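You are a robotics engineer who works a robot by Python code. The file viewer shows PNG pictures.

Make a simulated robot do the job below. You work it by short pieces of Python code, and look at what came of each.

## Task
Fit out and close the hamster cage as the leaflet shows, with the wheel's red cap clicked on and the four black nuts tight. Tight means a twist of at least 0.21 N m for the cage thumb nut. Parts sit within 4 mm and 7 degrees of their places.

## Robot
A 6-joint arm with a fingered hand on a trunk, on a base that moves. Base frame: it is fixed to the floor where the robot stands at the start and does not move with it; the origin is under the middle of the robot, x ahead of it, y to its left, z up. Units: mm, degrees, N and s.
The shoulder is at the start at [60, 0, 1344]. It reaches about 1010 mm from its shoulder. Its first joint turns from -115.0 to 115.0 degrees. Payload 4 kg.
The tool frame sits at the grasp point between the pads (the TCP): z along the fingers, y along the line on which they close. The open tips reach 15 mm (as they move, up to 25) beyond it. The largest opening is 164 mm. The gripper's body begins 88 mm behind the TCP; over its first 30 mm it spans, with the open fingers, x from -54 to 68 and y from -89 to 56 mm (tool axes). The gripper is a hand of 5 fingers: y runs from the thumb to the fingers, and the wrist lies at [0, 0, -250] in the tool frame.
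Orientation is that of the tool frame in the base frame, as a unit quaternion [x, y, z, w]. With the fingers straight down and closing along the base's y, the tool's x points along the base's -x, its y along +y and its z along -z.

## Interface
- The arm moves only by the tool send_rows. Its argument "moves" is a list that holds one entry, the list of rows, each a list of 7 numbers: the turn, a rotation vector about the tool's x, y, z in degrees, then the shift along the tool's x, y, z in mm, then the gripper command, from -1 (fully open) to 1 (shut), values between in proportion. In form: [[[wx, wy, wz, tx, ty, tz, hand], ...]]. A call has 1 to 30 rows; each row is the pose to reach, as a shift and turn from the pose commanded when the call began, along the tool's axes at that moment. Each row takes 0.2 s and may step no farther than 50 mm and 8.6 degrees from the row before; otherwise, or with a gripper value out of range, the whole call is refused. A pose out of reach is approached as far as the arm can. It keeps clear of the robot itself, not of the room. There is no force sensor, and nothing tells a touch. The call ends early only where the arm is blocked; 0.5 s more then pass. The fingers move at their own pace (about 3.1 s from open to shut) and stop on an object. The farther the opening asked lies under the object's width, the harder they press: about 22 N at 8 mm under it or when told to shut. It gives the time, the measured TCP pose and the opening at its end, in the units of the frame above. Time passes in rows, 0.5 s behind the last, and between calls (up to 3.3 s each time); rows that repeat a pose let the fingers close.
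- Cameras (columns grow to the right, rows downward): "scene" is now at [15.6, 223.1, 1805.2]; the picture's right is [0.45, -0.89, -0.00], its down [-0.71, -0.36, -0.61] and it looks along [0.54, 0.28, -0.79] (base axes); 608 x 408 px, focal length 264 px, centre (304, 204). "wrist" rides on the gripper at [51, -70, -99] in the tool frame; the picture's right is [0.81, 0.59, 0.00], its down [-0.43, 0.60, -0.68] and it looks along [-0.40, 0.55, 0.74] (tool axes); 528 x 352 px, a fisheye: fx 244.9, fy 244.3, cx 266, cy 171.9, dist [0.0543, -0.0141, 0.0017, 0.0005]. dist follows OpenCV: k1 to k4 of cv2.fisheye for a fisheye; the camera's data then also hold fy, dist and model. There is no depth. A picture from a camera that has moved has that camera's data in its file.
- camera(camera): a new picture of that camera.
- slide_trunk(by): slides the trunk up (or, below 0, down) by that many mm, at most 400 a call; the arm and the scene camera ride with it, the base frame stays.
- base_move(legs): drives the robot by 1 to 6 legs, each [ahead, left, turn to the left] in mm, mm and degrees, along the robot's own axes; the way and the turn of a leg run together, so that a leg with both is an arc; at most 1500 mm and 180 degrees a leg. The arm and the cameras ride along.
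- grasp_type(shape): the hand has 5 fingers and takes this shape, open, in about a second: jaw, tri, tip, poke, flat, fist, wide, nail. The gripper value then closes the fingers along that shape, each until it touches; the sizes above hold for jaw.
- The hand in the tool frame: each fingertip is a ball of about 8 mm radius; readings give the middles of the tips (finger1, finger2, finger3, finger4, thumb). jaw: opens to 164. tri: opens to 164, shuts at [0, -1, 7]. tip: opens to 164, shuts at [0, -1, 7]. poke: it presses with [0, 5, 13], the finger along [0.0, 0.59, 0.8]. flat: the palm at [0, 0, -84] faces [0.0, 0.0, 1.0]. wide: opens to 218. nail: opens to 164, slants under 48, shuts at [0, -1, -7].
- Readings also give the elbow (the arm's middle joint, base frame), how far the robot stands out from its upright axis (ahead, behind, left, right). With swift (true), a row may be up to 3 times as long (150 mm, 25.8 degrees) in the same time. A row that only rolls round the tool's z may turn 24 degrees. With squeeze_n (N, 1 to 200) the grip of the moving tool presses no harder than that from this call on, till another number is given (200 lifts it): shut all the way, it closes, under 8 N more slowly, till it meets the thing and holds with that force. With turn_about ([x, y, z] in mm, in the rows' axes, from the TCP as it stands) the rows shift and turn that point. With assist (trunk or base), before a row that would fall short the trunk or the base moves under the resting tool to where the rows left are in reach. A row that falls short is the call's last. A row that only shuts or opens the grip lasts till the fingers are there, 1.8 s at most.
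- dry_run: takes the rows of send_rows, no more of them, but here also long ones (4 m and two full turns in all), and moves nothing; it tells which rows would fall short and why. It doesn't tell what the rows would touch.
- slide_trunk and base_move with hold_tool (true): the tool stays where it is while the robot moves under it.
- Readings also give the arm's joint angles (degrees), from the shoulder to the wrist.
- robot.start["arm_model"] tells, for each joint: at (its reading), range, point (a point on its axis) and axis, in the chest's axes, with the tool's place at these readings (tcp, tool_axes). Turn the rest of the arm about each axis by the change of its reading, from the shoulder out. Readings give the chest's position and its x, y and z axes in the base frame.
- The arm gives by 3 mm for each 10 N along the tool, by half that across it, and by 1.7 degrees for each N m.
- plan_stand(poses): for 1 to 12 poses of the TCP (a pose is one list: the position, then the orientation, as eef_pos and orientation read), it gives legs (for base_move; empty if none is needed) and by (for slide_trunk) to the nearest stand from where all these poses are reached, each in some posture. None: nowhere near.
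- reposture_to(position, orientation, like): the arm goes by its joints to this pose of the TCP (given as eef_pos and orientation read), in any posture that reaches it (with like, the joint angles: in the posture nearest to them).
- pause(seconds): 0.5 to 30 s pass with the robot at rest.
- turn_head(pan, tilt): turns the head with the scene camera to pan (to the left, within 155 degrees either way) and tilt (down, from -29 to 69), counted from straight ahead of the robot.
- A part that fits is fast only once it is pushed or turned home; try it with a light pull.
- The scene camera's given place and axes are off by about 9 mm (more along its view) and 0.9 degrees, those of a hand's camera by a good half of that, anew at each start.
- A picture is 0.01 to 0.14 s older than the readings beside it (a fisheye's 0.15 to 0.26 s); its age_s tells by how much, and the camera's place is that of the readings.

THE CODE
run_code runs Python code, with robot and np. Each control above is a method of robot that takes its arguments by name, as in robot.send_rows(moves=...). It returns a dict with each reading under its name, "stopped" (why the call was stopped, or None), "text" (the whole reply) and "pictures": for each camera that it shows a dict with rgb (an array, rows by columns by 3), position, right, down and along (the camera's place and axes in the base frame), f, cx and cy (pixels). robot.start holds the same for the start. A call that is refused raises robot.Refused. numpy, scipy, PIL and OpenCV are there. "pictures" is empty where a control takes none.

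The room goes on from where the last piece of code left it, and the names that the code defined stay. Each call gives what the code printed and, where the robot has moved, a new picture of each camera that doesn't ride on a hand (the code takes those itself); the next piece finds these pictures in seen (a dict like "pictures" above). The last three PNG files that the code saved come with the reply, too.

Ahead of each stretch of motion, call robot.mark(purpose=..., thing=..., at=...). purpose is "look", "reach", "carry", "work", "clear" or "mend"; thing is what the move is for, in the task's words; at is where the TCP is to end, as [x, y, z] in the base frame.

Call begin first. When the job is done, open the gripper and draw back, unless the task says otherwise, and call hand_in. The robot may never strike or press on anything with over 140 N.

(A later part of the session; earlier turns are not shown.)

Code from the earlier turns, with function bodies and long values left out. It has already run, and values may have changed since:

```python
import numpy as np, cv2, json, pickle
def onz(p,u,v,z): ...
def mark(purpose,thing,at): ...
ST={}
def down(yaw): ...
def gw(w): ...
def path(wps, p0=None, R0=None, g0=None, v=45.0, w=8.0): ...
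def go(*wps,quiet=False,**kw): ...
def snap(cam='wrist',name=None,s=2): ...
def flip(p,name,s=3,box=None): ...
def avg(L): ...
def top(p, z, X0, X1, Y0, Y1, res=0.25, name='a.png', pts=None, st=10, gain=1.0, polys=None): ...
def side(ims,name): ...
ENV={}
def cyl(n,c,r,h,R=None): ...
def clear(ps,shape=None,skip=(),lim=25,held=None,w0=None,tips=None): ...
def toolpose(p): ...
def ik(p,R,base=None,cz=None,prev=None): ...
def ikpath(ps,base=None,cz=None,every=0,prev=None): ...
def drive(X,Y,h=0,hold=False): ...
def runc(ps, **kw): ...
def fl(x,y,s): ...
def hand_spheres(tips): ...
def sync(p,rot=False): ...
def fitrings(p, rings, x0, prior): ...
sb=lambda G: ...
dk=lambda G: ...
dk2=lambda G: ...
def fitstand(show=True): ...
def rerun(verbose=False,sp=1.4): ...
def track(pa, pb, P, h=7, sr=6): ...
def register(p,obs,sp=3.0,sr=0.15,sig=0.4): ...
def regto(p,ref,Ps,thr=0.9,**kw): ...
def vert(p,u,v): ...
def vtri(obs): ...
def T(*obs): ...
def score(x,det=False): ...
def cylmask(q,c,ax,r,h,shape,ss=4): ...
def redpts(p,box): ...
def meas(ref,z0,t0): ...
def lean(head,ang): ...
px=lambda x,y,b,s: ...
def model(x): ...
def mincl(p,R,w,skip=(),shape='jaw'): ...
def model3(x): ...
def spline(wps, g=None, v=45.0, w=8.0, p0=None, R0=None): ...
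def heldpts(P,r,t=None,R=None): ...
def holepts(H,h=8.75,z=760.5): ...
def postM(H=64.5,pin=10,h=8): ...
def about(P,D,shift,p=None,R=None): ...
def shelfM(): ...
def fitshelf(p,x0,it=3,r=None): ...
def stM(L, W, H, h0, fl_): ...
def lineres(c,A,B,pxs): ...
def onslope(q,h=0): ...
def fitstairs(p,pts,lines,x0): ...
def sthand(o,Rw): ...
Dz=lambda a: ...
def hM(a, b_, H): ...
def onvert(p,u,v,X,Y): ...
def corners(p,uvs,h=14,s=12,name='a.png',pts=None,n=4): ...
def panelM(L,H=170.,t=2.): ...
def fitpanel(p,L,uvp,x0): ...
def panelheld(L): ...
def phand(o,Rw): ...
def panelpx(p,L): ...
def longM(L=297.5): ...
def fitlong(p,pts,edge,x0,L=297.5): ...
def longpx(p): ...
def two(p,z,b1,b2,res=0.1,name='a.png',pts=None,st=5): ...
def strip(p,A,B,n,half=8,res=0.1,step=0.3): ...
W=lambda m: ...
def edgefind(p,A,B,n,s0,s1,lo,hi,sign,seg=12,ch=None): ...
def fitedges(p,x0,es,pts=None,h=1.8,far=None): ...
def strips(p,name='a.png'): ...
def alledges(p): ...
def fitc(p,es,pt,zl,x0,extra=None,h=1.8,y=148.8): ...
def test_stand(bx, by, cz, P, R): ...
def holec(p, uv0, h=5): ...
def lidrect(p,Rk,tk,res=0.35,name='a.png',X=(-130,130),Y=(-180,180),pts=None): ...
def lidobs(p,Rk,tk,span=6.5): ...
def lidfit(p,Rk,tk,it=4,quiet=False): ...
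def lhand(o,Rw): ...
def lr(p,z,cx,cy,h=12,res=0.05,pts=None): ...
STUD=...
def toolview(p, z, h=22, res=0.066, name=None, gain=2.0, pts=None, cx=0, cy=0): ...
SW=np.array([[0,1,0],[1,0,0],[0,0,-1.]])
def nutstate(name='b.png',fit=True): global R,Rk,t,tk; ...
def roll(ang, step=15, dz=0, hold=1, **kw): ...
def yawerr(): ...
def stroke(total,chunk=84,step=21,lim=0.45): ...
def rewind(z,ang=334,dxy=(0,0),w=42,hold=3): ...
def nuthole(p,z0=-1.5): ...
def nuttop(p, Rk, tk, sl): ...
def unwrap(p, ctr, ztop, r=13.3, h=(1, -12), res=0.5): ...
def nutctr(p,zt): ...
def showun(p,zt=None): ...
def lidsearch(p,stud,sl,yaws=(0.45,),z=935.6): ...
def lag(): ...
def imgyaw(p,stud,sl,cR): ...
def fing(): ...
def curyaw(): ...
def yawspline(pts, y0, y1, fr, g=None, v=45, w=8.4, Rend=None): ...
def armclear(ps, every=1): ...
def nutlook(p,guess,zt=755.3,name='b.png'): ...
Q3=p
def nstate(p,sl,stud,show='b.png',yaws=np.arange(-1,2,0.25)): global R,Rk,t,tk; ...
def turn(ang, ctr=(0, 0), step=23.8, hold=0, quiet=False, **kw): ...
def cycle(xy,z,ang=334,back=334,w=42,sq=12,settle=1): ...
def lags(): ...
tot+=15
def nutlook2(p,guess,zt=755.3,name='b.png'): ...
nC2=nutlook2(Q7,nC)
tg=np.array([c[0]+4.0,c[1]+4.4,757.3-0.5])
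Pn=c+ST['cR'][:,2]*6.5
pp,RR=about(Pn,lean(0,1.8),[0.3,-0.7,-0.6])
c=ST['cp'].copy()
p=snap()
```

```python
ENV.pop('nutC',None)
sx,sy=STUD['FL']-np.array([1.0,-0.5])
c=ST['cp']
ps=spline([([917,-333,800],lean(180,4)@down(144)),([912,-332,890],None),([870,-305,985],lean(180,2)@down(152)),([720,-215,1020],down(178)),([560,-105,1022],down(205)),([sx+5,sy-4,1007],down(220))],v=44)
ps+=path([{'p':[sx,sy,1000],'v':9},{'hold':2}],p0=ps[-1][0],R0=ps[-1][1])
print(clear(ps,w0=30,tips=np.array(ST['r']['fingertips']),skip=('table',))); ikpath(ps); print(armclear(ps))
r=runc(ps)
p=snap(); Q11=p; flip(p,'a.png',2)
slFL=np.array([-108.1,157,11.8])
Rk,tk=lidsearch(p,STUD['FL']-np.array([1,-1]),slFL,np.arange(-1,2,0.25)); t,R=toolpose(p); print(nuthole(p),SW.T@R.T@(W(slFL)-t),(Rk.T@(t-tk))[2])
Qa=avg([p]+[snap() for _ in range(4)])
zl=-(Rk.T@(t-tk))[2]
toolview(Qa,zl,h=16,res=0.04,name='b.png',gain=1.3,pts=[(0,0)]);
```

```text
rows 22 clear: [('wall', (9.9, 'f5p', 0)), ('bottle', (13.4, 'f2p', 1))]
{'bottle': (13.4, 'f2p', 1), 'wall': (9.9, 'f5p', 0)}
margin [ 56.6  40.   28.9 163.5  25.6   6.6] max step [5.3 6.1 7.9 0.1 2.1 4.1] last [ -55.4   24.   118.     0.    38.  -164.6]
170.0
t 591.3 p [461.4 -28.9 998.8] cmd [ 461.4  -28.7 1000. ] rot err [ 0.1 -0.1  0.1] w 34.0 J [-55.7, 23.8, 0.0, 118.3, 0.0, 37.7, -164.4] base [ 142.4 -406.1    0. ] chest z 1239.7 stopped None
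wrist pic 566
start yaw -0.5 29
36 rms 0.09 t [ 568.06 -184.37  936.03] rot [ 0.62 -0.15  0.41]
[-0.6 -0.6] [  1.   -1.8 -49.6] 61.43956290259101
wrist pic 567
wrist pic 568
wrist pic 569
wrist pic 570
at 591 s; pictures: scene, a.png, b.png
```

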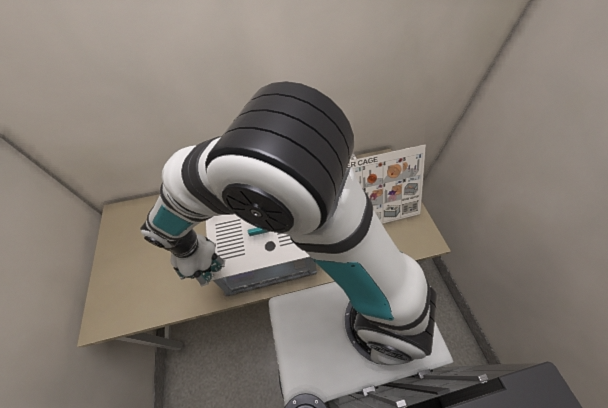

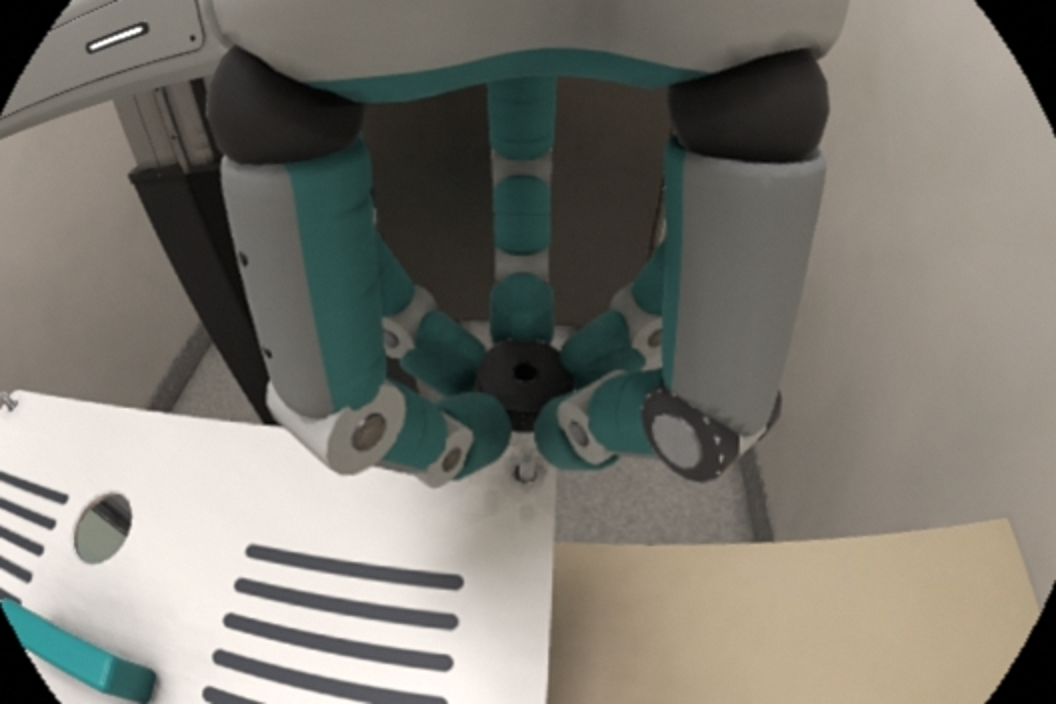

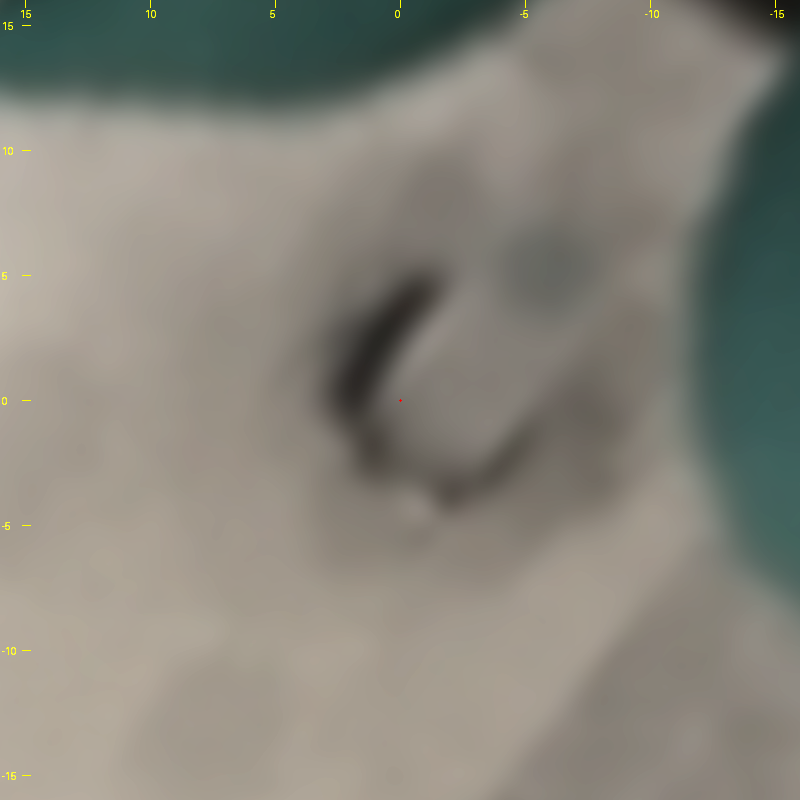

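```python
sw=t+R@SW@np.array([-0.33,-1.8,-49.6]); slFL=Rk.T@(sw-tk); print(slFL)
c=ST['cp'].copy(); d=R@SW@np.array([0.2,-1.6,0])
r=go({'p':c+np.array([d[0],d[1],-22]),'v':12},{'p':c+np.array([d[0],d[1],-31]),'v':6},{'hold':2})
p=snap(); Q12=p
Rk,tk=lidfit(p,Rk,tk); t,R=toolpose(p); print('stud in toolview',SW.T@R.T@(W(slFL)-t),nuthole(p))
toolview(p,-(Rk.T@(t-tk))[2],h=20,res=0.05,name='b.png',gain=1.6,pts=[(0,0)]);
```

```text
[-107.1  157.8   11.8]
t 592.8 p [459.7 -27.6 968.1] cmd [460.3 -27.6 969. ] rot err [ 0.1 -0.1  0.1] w 34.0 J [-56.0, 27.7, 0.0, 118.3, 0.0, 33.8, -164.1] base [ 142.4 -406.1    0. ] chest z 1239.7 stopped None
wrist pic 571
26 rms 0.11 t [ 568.71 -184.95  937.62] rot [ 0.21 -0.82  0.51]
stud in toolview [ -0.8  -0.2 -20.4] [-1.  -0.2]
at 593 s; pictures: scene, b.png
```

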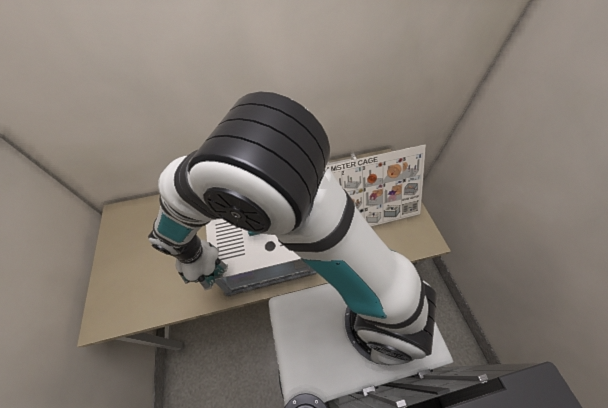

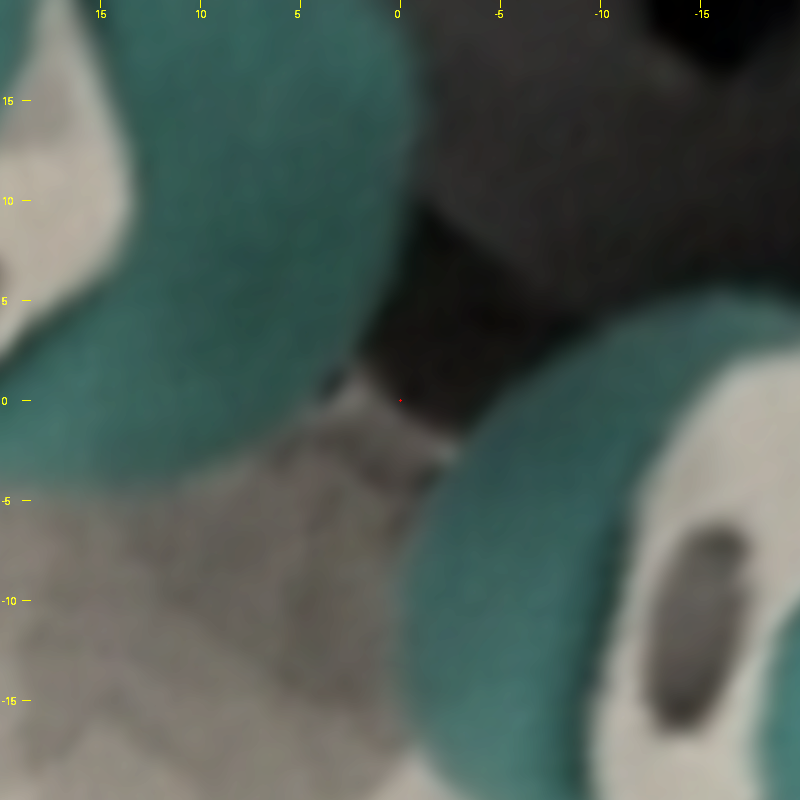

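```python
c=ST['cp'].copy()
r=go({'p':c+np.array([0,0,-14]),'v':3.5},{'hold':1})
p=snap(); Q13=p; nstate(Q13,slFL,(460.2,-28.2))
r_=robot.dry_run(moves=[[[0,0,332*(i+1)/14,0,0,0,1.0] for i in range(14)]]); print(r_['text'].split('\n')[0])
```

```text
t 594.1 p [460.4 -27.1 956.7] cmd [460.3 -27.6 955. ] rot err [ 0.1 -0.2  0.1] w 34.0 J [-56.0, 29.3, 0.0, 118.1, 0.1, 32.2, -164.2] base [ 142.4 -406.1    0. ] chest z 1239.7 stopped None
wrist pic 572
24 rms 0.05 t [ 568.67 -183.49  938.49] rot [-1.01 -0.37  0.84]
stud tv [-0.2  0.1 -9.9] hole [-0.1 -0.4] TCP over lid 21.8 nut top (20.74, array([-0. ,  0.2])) pic-cmd [-1.3  0.4  1.8] (array([-2., -1.,  0.,  1., -0.]), np.float64(19.6))
every row is in reach
at 594 s; pictures: scene, b.png
```

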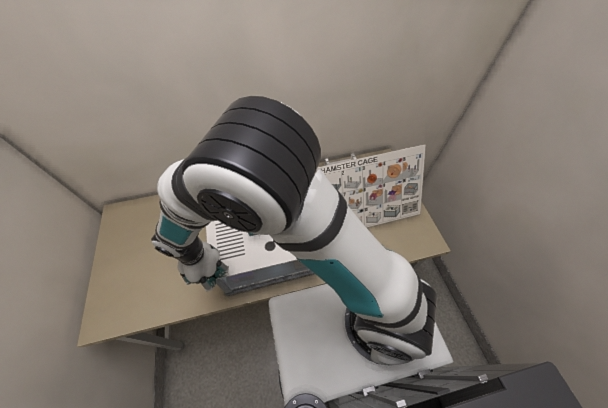

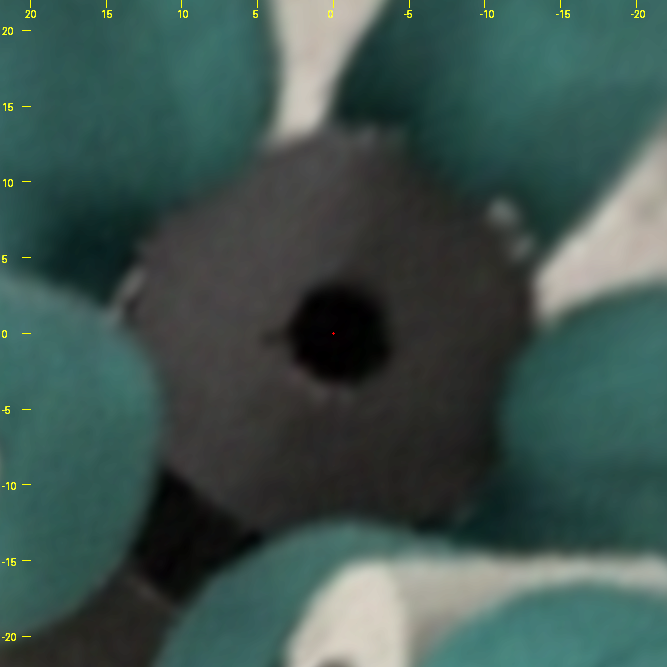

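```python
mark('work','black nut',ST['cp'])
r=roll(332,step=23.8,hold=2)
p=snap(); Q14=p; nstate(Q14,slFL,(460.2,-28.2),yaws=np.arange(-3,2,0.25)); flip(p,'a.png',2)
```

```text
t 597.6 p [461.6 -27.9 955.8] cmd [460.3 -27.6 955. ] rot err [ 0.2  0.  -0.2] w 32.9 J [-55.8, 29.4, 0.0, 118.1, 0.3, 32.2, 167.9] base [ 142.4 -406.1    0. ] chest z 1239.7 stopped None
wrist pic 573
80 rms 0.1 t [ 568.69 -185.79  934.59] rot [0.31 0.12 0.37]
stud tv [-0.2  0.4 -7.5] hole [-0.3 -0.1] TCP over lid 19.3 nut top (18.14, array([-0.3,  0.5])) pic-cmd [-0.1 -1.2 -0. ] (array([-2., -1.,  0.,  1.,  1.]), np.float64(19.7))
at 598 s; pictures: scene, b.png, a.png
```

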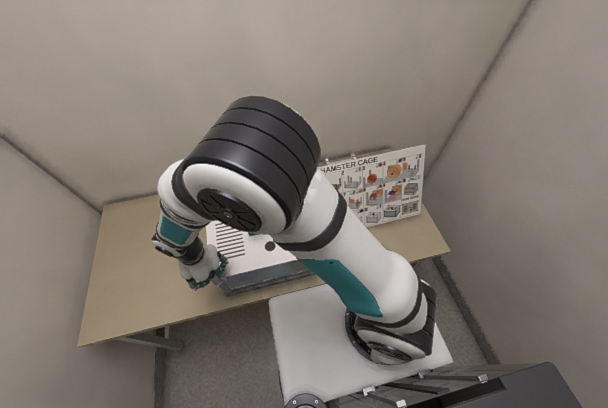

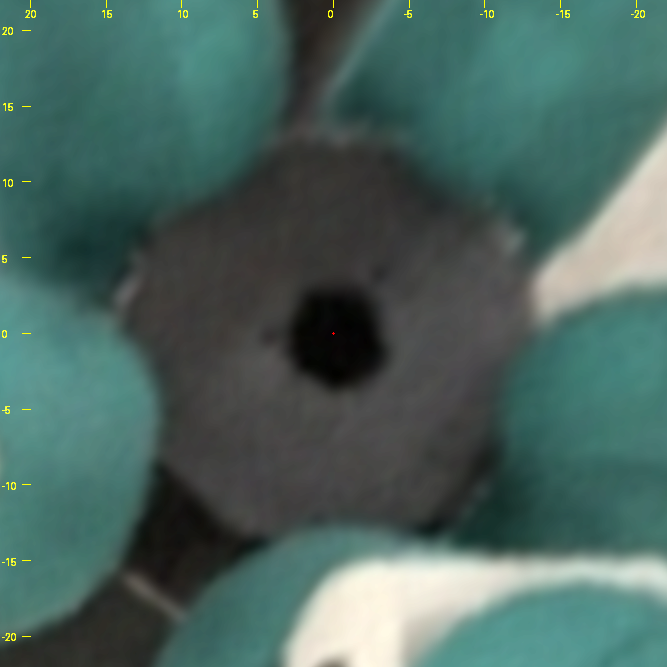

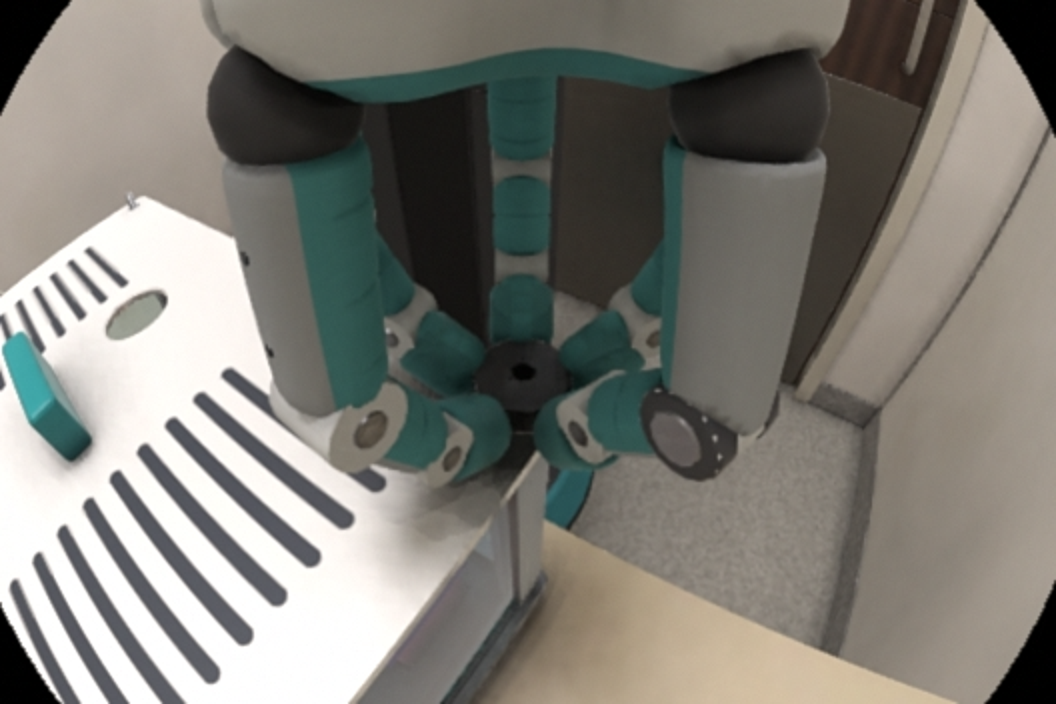

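```python
axy=ST['cp'][:2].copy()+np.array([0.2,0]); ims=[]
for z in (954.4,953.9,953.5):
    p0=cycle(axy,z); p=snap(); print('lag',round(lag(),2)); nstate(p,slFL,(460.2,-28.2),yaws=np.arange(-3,2,0.25),show=None); ims.append(toolview(p,-1.5,res=0.13))
    if lag()>0.4: break
side(ims,'a.png')
```

```text
wrist pic 574
   grip: hole [ 1.  -1.8] (array([-2.,  1.,  2., -1., -1.]), np.float64(19.2)) J7 -165.9
t 607.4 p [462.9 -26.6 954. ] cmd [460.5 -27.6 954.4] rot err [ 0.1 -0.1 -0.3] w 23.0 J [-55.8, 29.7, 0.0, 118.0, 0.2, 32.0, 168.0] base [ 142.5 -406.2    0. ] chest z 1238.2 stopped None
wrist pic 575
lag -0.32
77 rms 0.11 t [ 566.55 -187.32  936.35] rot [ 0.06 -0.18  0.16]
stud tv [ 0.8 -0.4 -5.5] hole [ 1.8 -1.9] TCP over lid 17.3 nut top (17.7, array([-0.3,  0.5])) pic-cmd [-0.8 -1.7 -0.9] (array([ 4., -2., -1., -1.,  2.]), np.float64(18.9))
wrist pic 576
   grip: hole [ 1.5 -1.5] (array([ 0., -2.,  3., -0.,  2.]), np.float64(19.6)) J7 -166.3
t 617.4 p [462.8 -26.1 953.5] cmd [460.5 -27.6 953.9] rot err [ 0.2 -0.3 -0.1] w 23.1 J [-56.0, 29.7, 0.0, 118.2, -0.2, 31.6, 168.3] base [ 142.5 -406.2    0. ] chest z 1238.2 stopped None
wrist pic 577
lag -0.07
79 rms 0.11 t [ 567.04 -186.5   936.63] rot [ 0.11 -0.22 -0.08]
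stud tv [ 1.1 -0.2 -4.6] hole [ 1.8 -1.5] TCP over lid 16.5 nut top (16.46, array([-0.3,  0.5])) pic-cmd [ 0.3 -0.1 -0.9] (array([ 1.,  3., -2., -3., -1.]), np.float64(19.4))
wrist pic 578
   grip: hole [ 0.7 -2. ] (array([-0.,  3., -2.,  1., -2.]), np.float64(16.1)) J7 -166.3
t 628.0 p [461.2 -29.5 953. ] cmd [460.5 -27.6 953.5] rot err [ 0.   0.2 -0.1] w 20.6 J [-55.6, 29.9, 0.0, 117.9, 0.4, 32.2, 167.4] base [ 142.4 -406.3    0. ] chest z 1237.9 stopped None
wrist pic 579
lag -0.07
77 rms 0.11 t [ 569.51 -184.91  936.4 ] rot [ 0.11 -0.14  0.56]
stud tv [-1.  -1.1 -4.2] hole [-0.  -2.4] TCP over lid 16.0 nut top (16.17, array([-0.2,  0.4])) pic-cmd [ 1.1 -1.9 -1.1] (array([-0.,  2., -1., -3.,  1.]), np.float64(15.2))
at 628 s; pictures: scene, a.png
```

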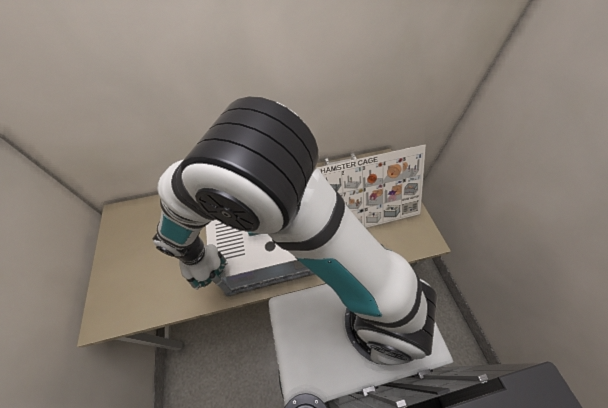

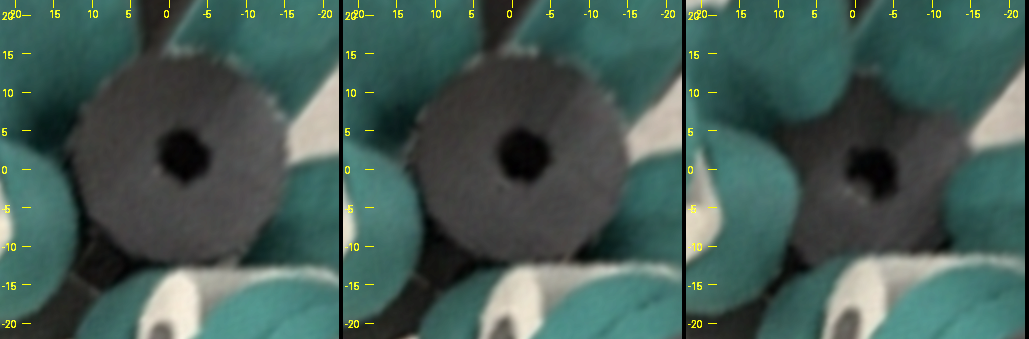

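```python
def finish(axy,z,steps):
    p0=cycle(axy,z,ang=0,sq=200,settle=3)
    mark('work','black nut',ST['cp']); return twist(steps)
def twist(steps,lim=0.62):
    global tot
    ims=[]
    for a_,st_ in steps:
        if ST['r']['joint angles'][-1]+a_>170: print('wrist end'); break
        roll(a_,step=st_,hold=2,quiet=True); tot+=a_; l1,l2,p=lags(); ims.append(toolview(p,-1.5,res=0.2)); print(tot,l1,l2,fing(),ST['r']['joint angles'][-1])
        if (l1+l2)/2>lim: break
    side(ims[-5:],'a.png'); return p
tot=0
pl=finish(axy+np.array([0.7,0]),953.5,[(160,20),(40,10),(24,8),(20,7),(20,7)])
```

```text
wrist pic 580
   grip: hole [ 1.1 -2.6] (array([ 1., -2., -0., -1., -1.]), np.float64(19.0)) J7 -166.5
wrist pic 581
160 -0.25 -0.16 (array([ 1., -2., -6., -1., -2.]), np.float64(19.1)) -6.0
wrist pic 582
200 0.01 0.08 (array([-4., -8., -7., -4., -2.]), np.float64(18.4)) 33.5
wrist pic 583
224 0.6 0.45 (array([-5., -8., -5., -4.,  2.]), np.float64(18.8)) 56.7
wrist pic 584
244 0.9 0.86 (array([-0., -7., -5.,  3., -1.]), np.float64(18.6)) 76.4
at 641 s; pictures: scene, a.png
```

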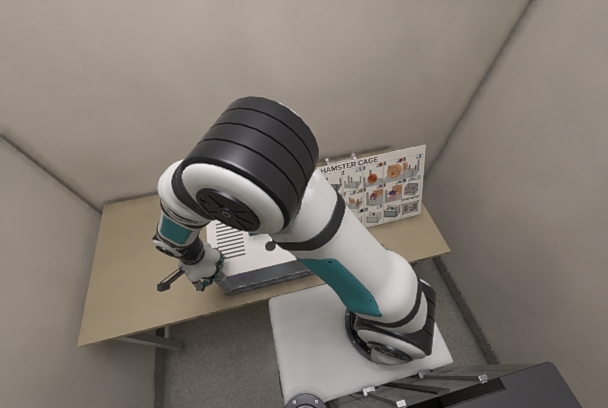

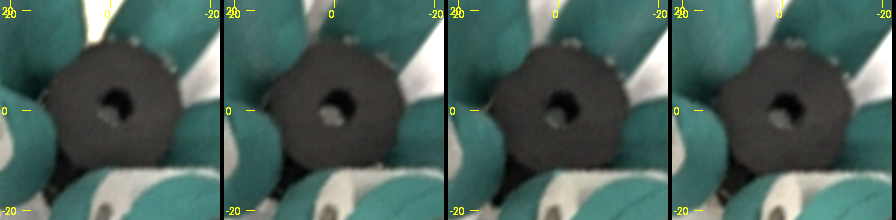

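```python
cyl('nFL',[461,-28,943],14,7.5)
nA=onz(Q3,*fl(118,620,2),755); print('A',nA)
print('floor/wall behind',onz(Q14,*fl(815,405,2),0),onz(Q14,*fl(865,425,2),0))
for bx,by,cz in [(142,-406,1238),(142,-520,1238),(60,-406,1238),(40,-406,1238),(40,-380,1238),(40,-406,1180)]:
    print(bx,by,cz)
    for n,P in [('A',(493,-618,757)),('FR',(465,-342.5,953)),('FRup',(465,-342.5,1010)),('bottle',(812.5,-345.5,850)),('hole',(514,-209,1000)),('holeup',(514,-209,1100))]:
        J,dd=ik(np.array(P,float),down(90),base=(bx,by,0),cz=cz); print('    ',n,J,round(dd))
```

```text
A [ 488.5 -611.   755. ]
floor/wall behind [-596.1  350.6    0. ] [-607.8  525.9    0. ]
142 -406 1238
     A [  36.    54.8  123.6    0.     1.5 -126. ] 429
     FR [-13.5  11.9 150.3   0.   17.8 -76.5] 274
     FRup [-13.5  -0.3 150.5   0.   29.8 -76.5] 272
     bottle [ -5.7  59.6  80.3   0.   40.2 -84.3] 630
     hole [-32.2  13.9 134.1   0.   32.1 -57.8] 370
     holeup [-32.2   0.7 131.2   0.   48.1 -57.8] 386
142 -520 1238
     A [  18.6   54.3  131.4 -180.     5.7   71.4] 385
     FR [-33.9  16.3 142.6   0.   21.1 -56.1] 320
     FRup [-33.9   6.  142.8   0.   31.2 -56.1] 319
     bottle [-15.9  62.4  74.4   0.   43.2 -74.1] 651
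     hole [-44.8  22.1 121.3   0.   36.7 -45.2] 441
     holeup [-44.8  10.9 118.7   0.   50.4 -45.2] 455
60 -406 1238
     A [  29.5   57.2  112.3 -180.   -10.5   60.5] 488
     FR [-10.4  19.5 136.9   0.   23.5 -79.6] 354
     FRup [-10.4  10.2 137.1   0.   32.7 -79.6] 352
     bottle [ -5.   72.3  54.2   0.   53.5 -85. ] 710
     hole [-26.5  22.1 121.2   0.   36.7 -63.5] 442
     holeup [-26.5  11.  118.7   0.   50.4 -63.5] 455
40 -406 1238
     A [  28.3   58.   109.2    0.    12.8 -118.3] 504
     FR [ -9.8  21.4 133.5   0.   25.  -80.2] 373
     FRup [ -9.8  12.6 133.7   0.   33.7 -80.2] 372
     bottle [ -4.8  76.9  45.1   0.   58.  -85.2] 729
     hole [-25.4  24.2 117.9   0.   38.  -64.6] 460
     holeup [-25.4  13.5 115.3   0.   51.2 -64.6] 473
40 -380 1238
     A [  31.1   58.7  106.9    0.    14.4 -121.1] 515
     FR [ -5.9  21.1 134.2   0.   24.7 -84.1] 370
     FRup [ -5.9  12.1 134.3   0.   33.5 -84.1] 369
     bottle [ -2.8  76.5  45.9   0.   57.6 -87.2] 728
     hole [-22.4  23.  119.8   0.   37.2 -67.6] 449
     holeup [-22.4  12.  117.3   0.   50.7 -67.6] 463
40 -406 1180
     A [  28.3   49.1  113.9    0.    17.  -118.3] 480
     FR [ -9.8  12.4 133.7   0.   33.9 -80.2] 372
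     FRup [ -9.8   4.7 132.4   0.   43.  -80.2] 380
     bottle [ -4.8  70.   49.4   0.   60.5 -85.2] 721
     hole [-25.4  17.6 116.9   0.   45.5 -64.6] 465
     holeup [-25.4   8.8 112.    0.   59.2 -64.6] 490
at 641 s; pictures: none, as the robot has not moved
```

```python
l_loaded=imgyaw(pl,(460.2,-28.2),slFL,ST['cR'])
mark('clear','black nut',ST['cp']+np.array([0,0,50]))
r=go({'g':gw(44)},squeeze_n=12)
p=snap(); print('loaded',l_loaded,'released',lag(),imgyaw(p,(460.2,-28.2),slFL,ST['cR']))
y0=curyaw(); c=ST['cp'].copy(); print(y0)
r=go({'p':c+np.array([0,0,22]),'R':down(y0+8),'v':22},{'p':c+np.array([8,-8,55]),'R':down(y0+24),'g':gw(48),'v':22})
mark('reach','black nut',[491,-615,757])
r=drive(40,-406)
ST_base=(40,-406)
s=snap('scene'); top(s,755,440,540,-670,-570,res=0.2,name='a.png',st=10)
```

```text
start yaw 1.0 45
53 rms 0.05 t [ 570.71 -185.71  935.67] rot [-0.01  0.01  0.46]
t 642.6 p [461.6 -29.1 953.5] cmd [461.2 -27.6 953.5] rot err [ 0.1 -0.1  0. ] w 44.9 J [-55.6, 29.7, 0.0, 118.0, 0.2, 32.0, 77.6] base [ 142.5 -406.2    0. ] chest z 1238.4 stopped None
wrist pic 585
start yaw 1.25 35
63 rms 0.21 t [ 571.06 -185.33  936.57] rot [0.06 0.12 0.68]
loaded 0.39 released 0.010125512643183359 -0.71
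-22.000000000000032
t 643.8 p [ 468.4  -35.5 1008.2] cmd [ 469.2  -35.6 1008.5] rot err [0.1 0.1 0.1] w 48.7 J [-54.2, 22.6, 0.0, 118.6, 0.3, 38.6, 52.0] base [ 142.4 -406.1    0. ] chest z 1238.3 stopped None
t 645.4 p [ 366.4  -37.7 1008.8] cmd [ 366.4  -37.7 1008.8] rot err [0. 0. 0.] w 48.7 J [-54.2, 22.6, 0.0, 118.6, 0.3, 38.7, 52.1] base [  37.9 -410.2   -0.1] chest z 1239.3 stopped None
scene pic 586
at 645 s; pictures: scene, a.png
```

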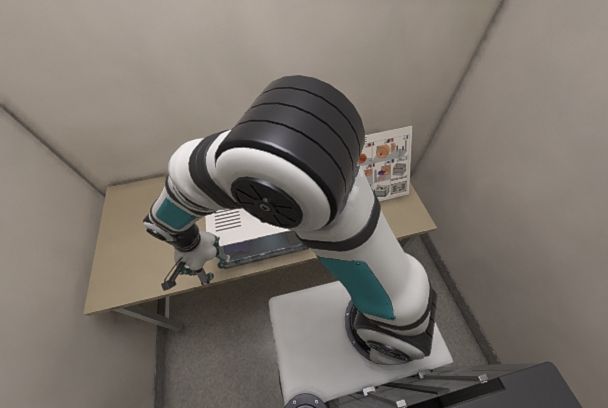

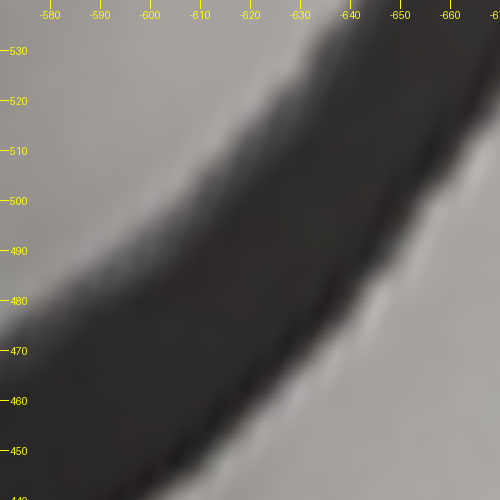

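```python
ST_base=(37.9,-410.2)
y0=curyaw(); print(y0)
ps=yawspline([[430,-170,1020],[470,-350,1015],[484,-520,950],[489,-605,850],[490,-613,815]],y0,134,[0.27,0.56,0.84,0.99,1],v=42)
ps+=path([{'p':[490,-614,804],'v':11},{'hold':2}],p0=ps[-1][0],R0=ps[-1][1])
print(clear(ps,w0=48)); ikpath(ps); print(armclear(ps))
r=runc(ps)
p=snap(); Q15=p; flip(p,'a.png',2); nA2=nutlook2(p,(491,-615))
```

```text
1.7913295360616543
rows 23 clear: []
{}
margin [ 61.8  30.8  14.4 163.8  42.3  10.6] max step [ 5.9  6.4  3.5  0.1  2.9 13.9] last [  27.3   50.7  113.9    0.    15.4 -161.4]
254.0
t 650.6 p [ 491.1 -612.3  800.6] cmd [ 490. -614.  804.] rot err [-0.  -0.1  0.2] w 48.7 J [27.4, 50.6, 0.0, 114.2, 0.2, 15.1, -161.8] base [  37.9 -410.2   -0.1] chest z 1238.6 stopped None
wrist pic 587
nut [ 492.4 -616.5  755.3] TCP [ 493.7 -613.   802.3]
at 651 s; pictures: scene, a.png, b.png
```

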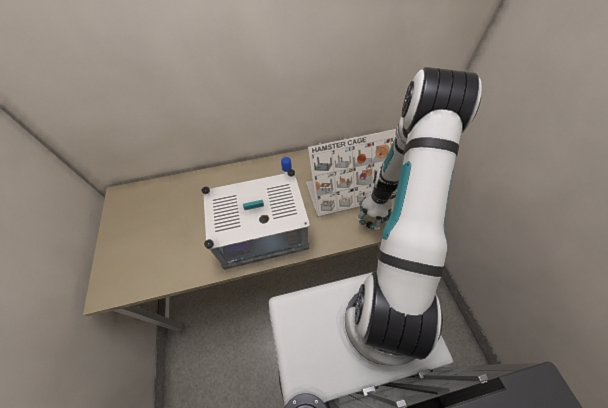

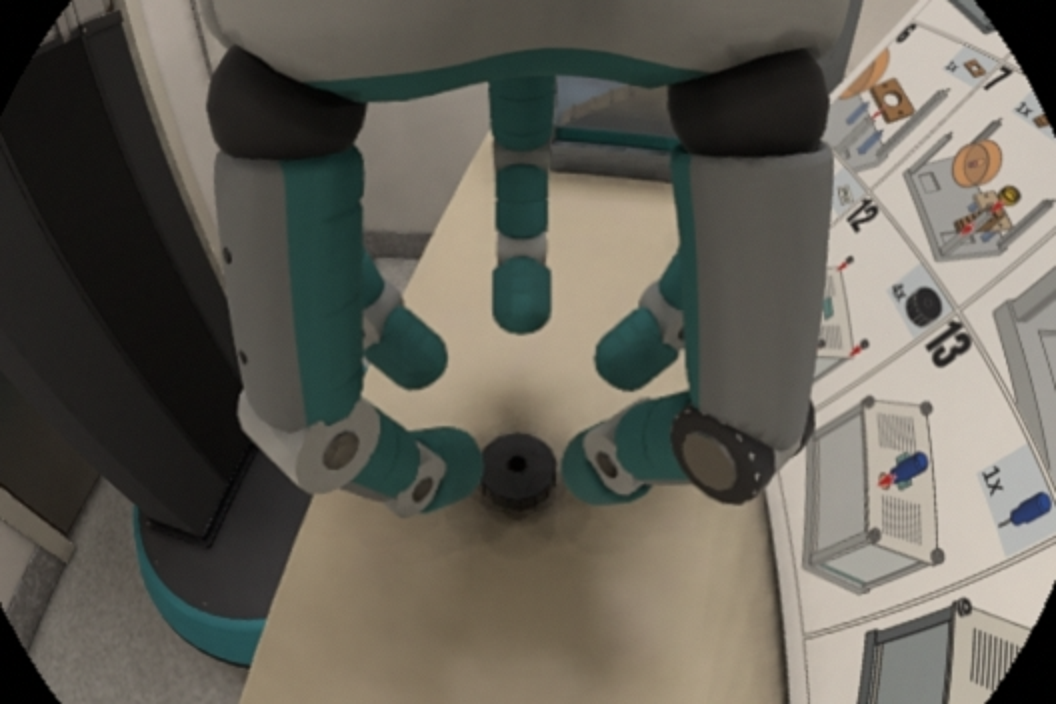

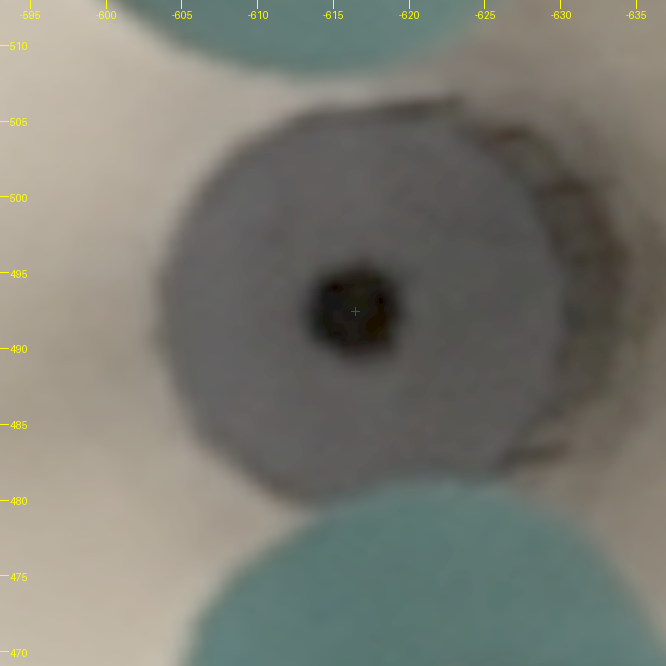

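```python
t,R=toolpose(Q15); c=ST['cp'].copy(); tg=np.array([c[0]+nA2[0]-t[0],c[1]+nA2[1]-t[1],759.3]); mark('reach','black nut',tg)
r=go({'p':tg+np.array([0,0.5,16]),'v':16},{'p':tg,'v':7},{'hold':1})
p=snap(); Q16=p; nA3=nutlook2(p,nA2); print(nuthole(p))
```

```text
t 652.1 p [ 489.3 -616.2  757.5] cmd [ 488.7 -617.5  759.3] rot err [0.  0.  0.2] w 48.7 J [27.9, 57.5, 0.0, 110.7, 0.3, 11.7, -162.4] base [  37.9 -410.2   -0.1] chest z 1238.7 stopped None
wrist pic 588
nut [ 490.3 -616.6  755.3] TCP [ 488.7 -616.3  757.2]
[-1.6 -0.8]
at 652 s; pictures: scene, b.png
```

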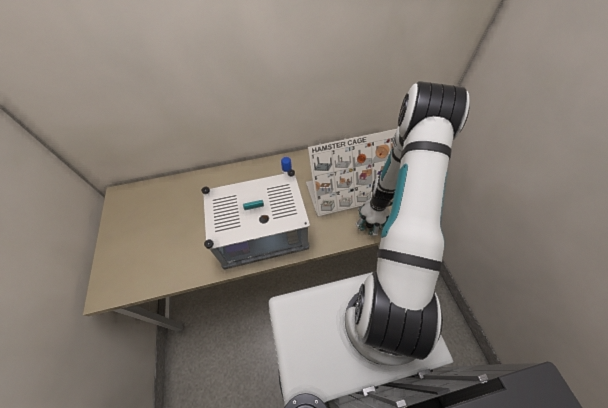

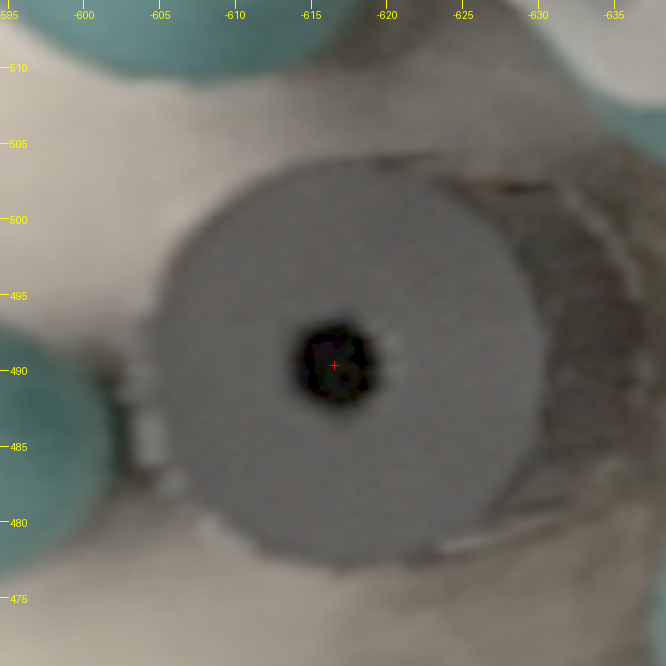

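```python
c=ST['cp'].copy()
r=go({'p':c+np.array([1.5,-0.2,0]),'g':1.0},{'g':1.0},{'hold':3},squeeze_n=12)
p=snap(); print(fing(),nuthole(p)); im1=toolview(p,-1.5,res=0.1)
assert 17<fing()[1]<20.6
ENV.pop('nutA',None)
sx,sy=STUD['FR']-np.array([1.0,-1.0]); c=ST['cp']
mark('carry','black nut',[sx,sy,956])
ps=yawspline([c+np.array([0,2,35]),[484,-575,900],[474,-470,995],[466,-380,1012],[sx,sy-4,1007]],134,175,[0,0.2,0.6,0.9,1],v=42)
ps+=path([{'p':[sx,sy,1001],'v':8},{'hold':2}],p0=ps[-1][0],R0=ps[-1][1])
print(clear(ps,w0=22,tips=np.array(ST['r']['fingertips']),skip=('table',))); ikpath(ps)
r=runc(ps)
p=snap(); Q17=p; flip(p,'a.png',2)
slFR=np.array([-108.1,-156.4,11.8])
Rk,tk=lidsearch(p,STUD['FR']-np.array([1,-1]),slFR,np.arange(-1,2,0.25)); t,R=toolpose(p); print(nuthole(p),SW.T@R.T@(W(slFR)-t),(Rk.T@(t-tk))[2],t)
Qa=avg([p]+[snap() for _ in range(4)])
zl=-(Rk.T@(t-tk))[2]
toolview(Qa,zl,h=16,res=0.04,name='b.png',gain=1.3,pts=[(0,0)]); side([im1,toolview(p,-1.5,res=0.1)],'c.png')
```

```text
t 653.8 p [ 491.  -616.2  756.6] cmd [ 490.2 -617.7  759.3] rot err [-0.  -0.1  0.2] w 24.1 J [27.9, 57.6, 0.0, 110.4, 0.2, 11.8, -162.4] base [  37.9 -410.2   -0.1] chest z 1238.6 stopped None
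wrist pic 589
(array([-4.,  1.,  2., -1.,  1.]), np.float64(18.7)) [ 0.  -1.2]
rows 15 clear: []
{}
margin [ 84.6  30.2  13.1 164.   47.1   4.2] max step [5.9 6.  3.6 0.  2.8 1.8] last [ -10.7   14.2  133.4    0.    32.3 -164.4]
t 657.6 p [ 464.3 -340.4 1001.9] cmd [ 464.  -341.5 1001. ] rot err [ 0.1 -0.3 -0.3] w 23.7 J [-10.5, 13.5, 0.0, 134.2, 0.3, 31.9, -164.5] base [  37.9 -410.2   -0.1] chest z 1238.8 stopped None
wrist pic 590
start yaw 1.0 121
123 rms 0.09 t [ 568.55 -184.33  936.12] rot [-0.1   0.12  0.47]
[-0.3 -1.6] [  2.5   0.4 -53. ] 64.7929812266334 [ 464.2 -341.6 1001.4]
wrist pic 591
wrist pic 592
wrist pic 593
wrist pic 594
at 658 s; pictures: scene, a.png, b.png, c.png
```

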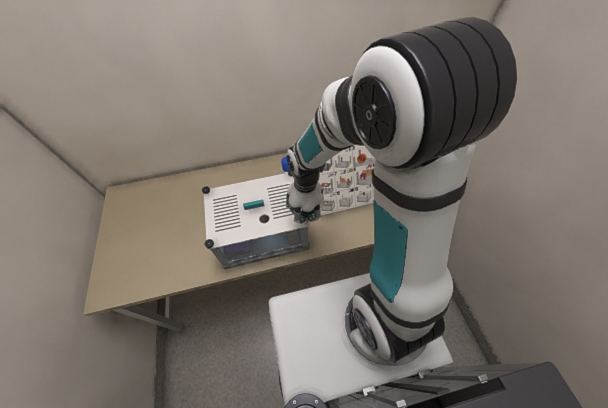

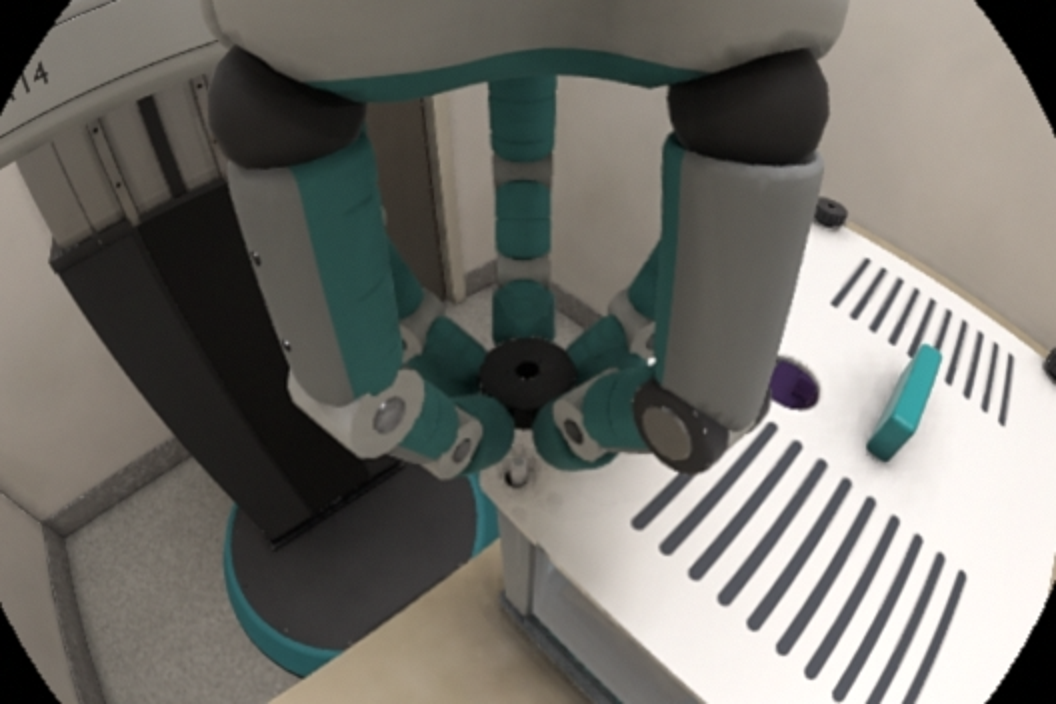

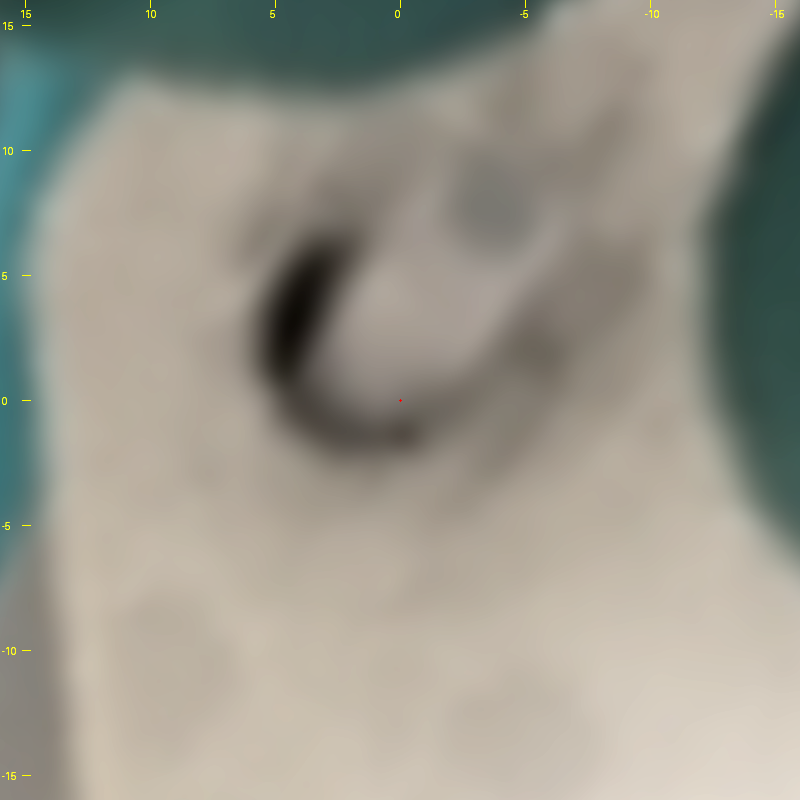

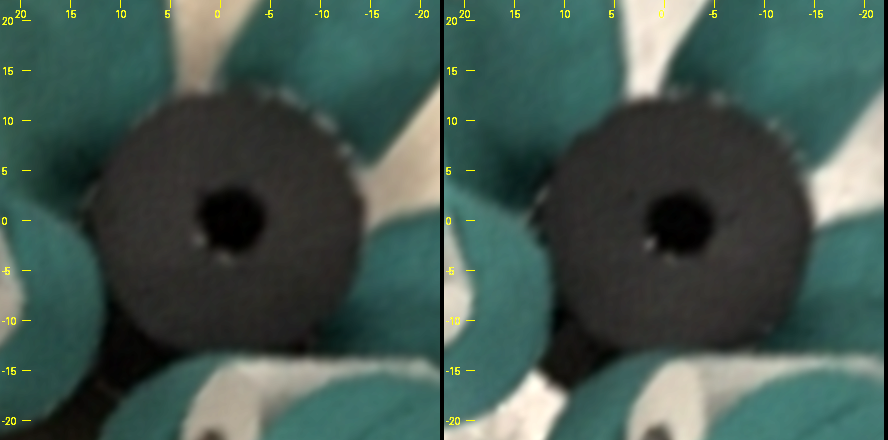

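```python
sw=t+R@SW@np.array([2.1,0.24,-53.0]); slFR=Rk.T@(sw-tk); print(slFR)
c=ST['cp'].copy(); d=R@SW@np.array([2.4,1.8,0])
r=go({'p':c+np.array([d[0],d[1],-24]),'v':12},{'p':c+np.array([d[0],d[1],-33.5]),'v':6},{'hold':2})
p=snap(); Q18=p
Rk,tk=lidfit(p,Rk,tk); t,R=toolpose(p); sv=SW.T@R.T@(W(slFR)-t); hv=nuthole(p); print('stud in toolview',sv,hv)
toolview(p,-(Rk.T@(t-tk))[2],h=20,res=0.05,name='b.png',gain=1.6,pts=[(0,0)]);
```

```text
[-107.7 -156.3   11.8]
t 659.3 p [ 461.  -341.9  964.9] cmd [ 461.4 -343.1  967.5] rot err [-0.1 -0.1 -0. ] w 23.7 J [-10.5, 18.8, 0.0, 134.6, 0.1, 26.4, -164.7] base [  37.9 -410.2   -0.1] chest z 1238.8 stopped None
wrist pic 595
110 rms 0.11 t [ 567.2  -184.39  935.63] rot [-0.12  0.13  0.52]
stud in toolview [ -0.4  -2.  -17.7] [-0.6 -1.6]
at 659 s; pictures: scene, b.png
```

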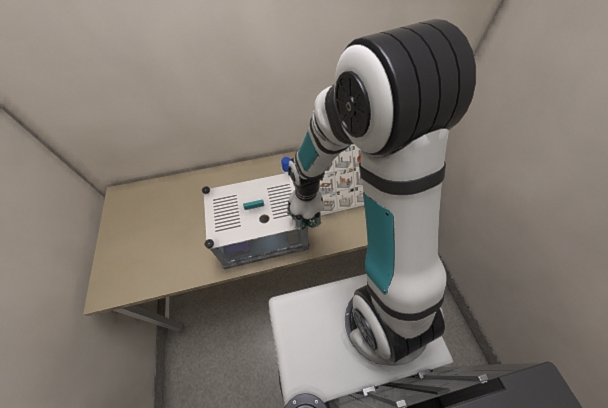

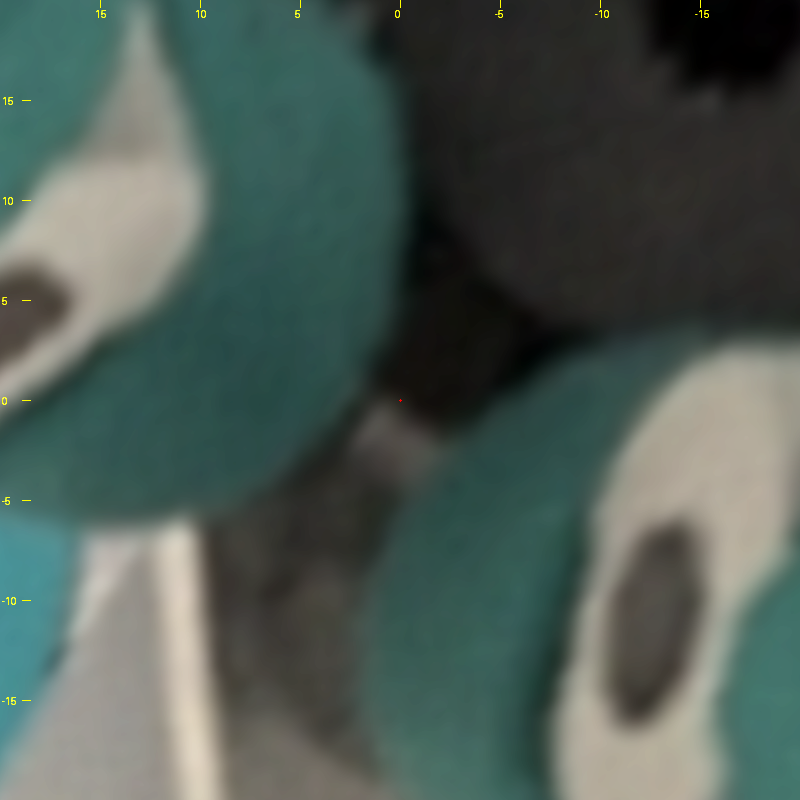

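```python
c=ST['cp'].copy(); d=R@SW@np.array([0.2,-0.3,0])
r=go({'p':c+np.array([d[0],d[1],-11.5]),'v':3},{'hold':1})
p=snap(); Q19=p; nstate(Q19,slFR,(460.8,-341.8))
r_=robot.dry_run(moves=[[[0,0,332*(i+1)/14,0,0,0,1.0] for i in range(14)]]); print(r_['text'].split('\n')[0])
```

```text
t 660.6 p [ 461.2 -342.7  956.5] cmd [ 461.2 -342.8  956. ] rot err [ 0.1 -0.2 -0. ] w 23.6 J [-10.5, 20.3, 0.0, 134.5, 0.1, 25.0, -164.7] base [  37.9 -410.2   -0.1] chest z 1238.9 stopped None
wrist pic 596
106 rms 0.12 t [ 567.77 -184.61  935.75] rot [-0.12  0.18  0.48]
stud tv [-0.4 -1.9 -8.6] hole [-0.5 -1.9] TCP over lid 20.4 nut top (18.79, array([0., 0.])) pic-cmd [-0.4 -0.8  0.8] (array([-4.,  0.,  3.,  2.,  1.]), np.float64(18.7))
every row is in reach
at 661 s; pictures: scene, b.png
```

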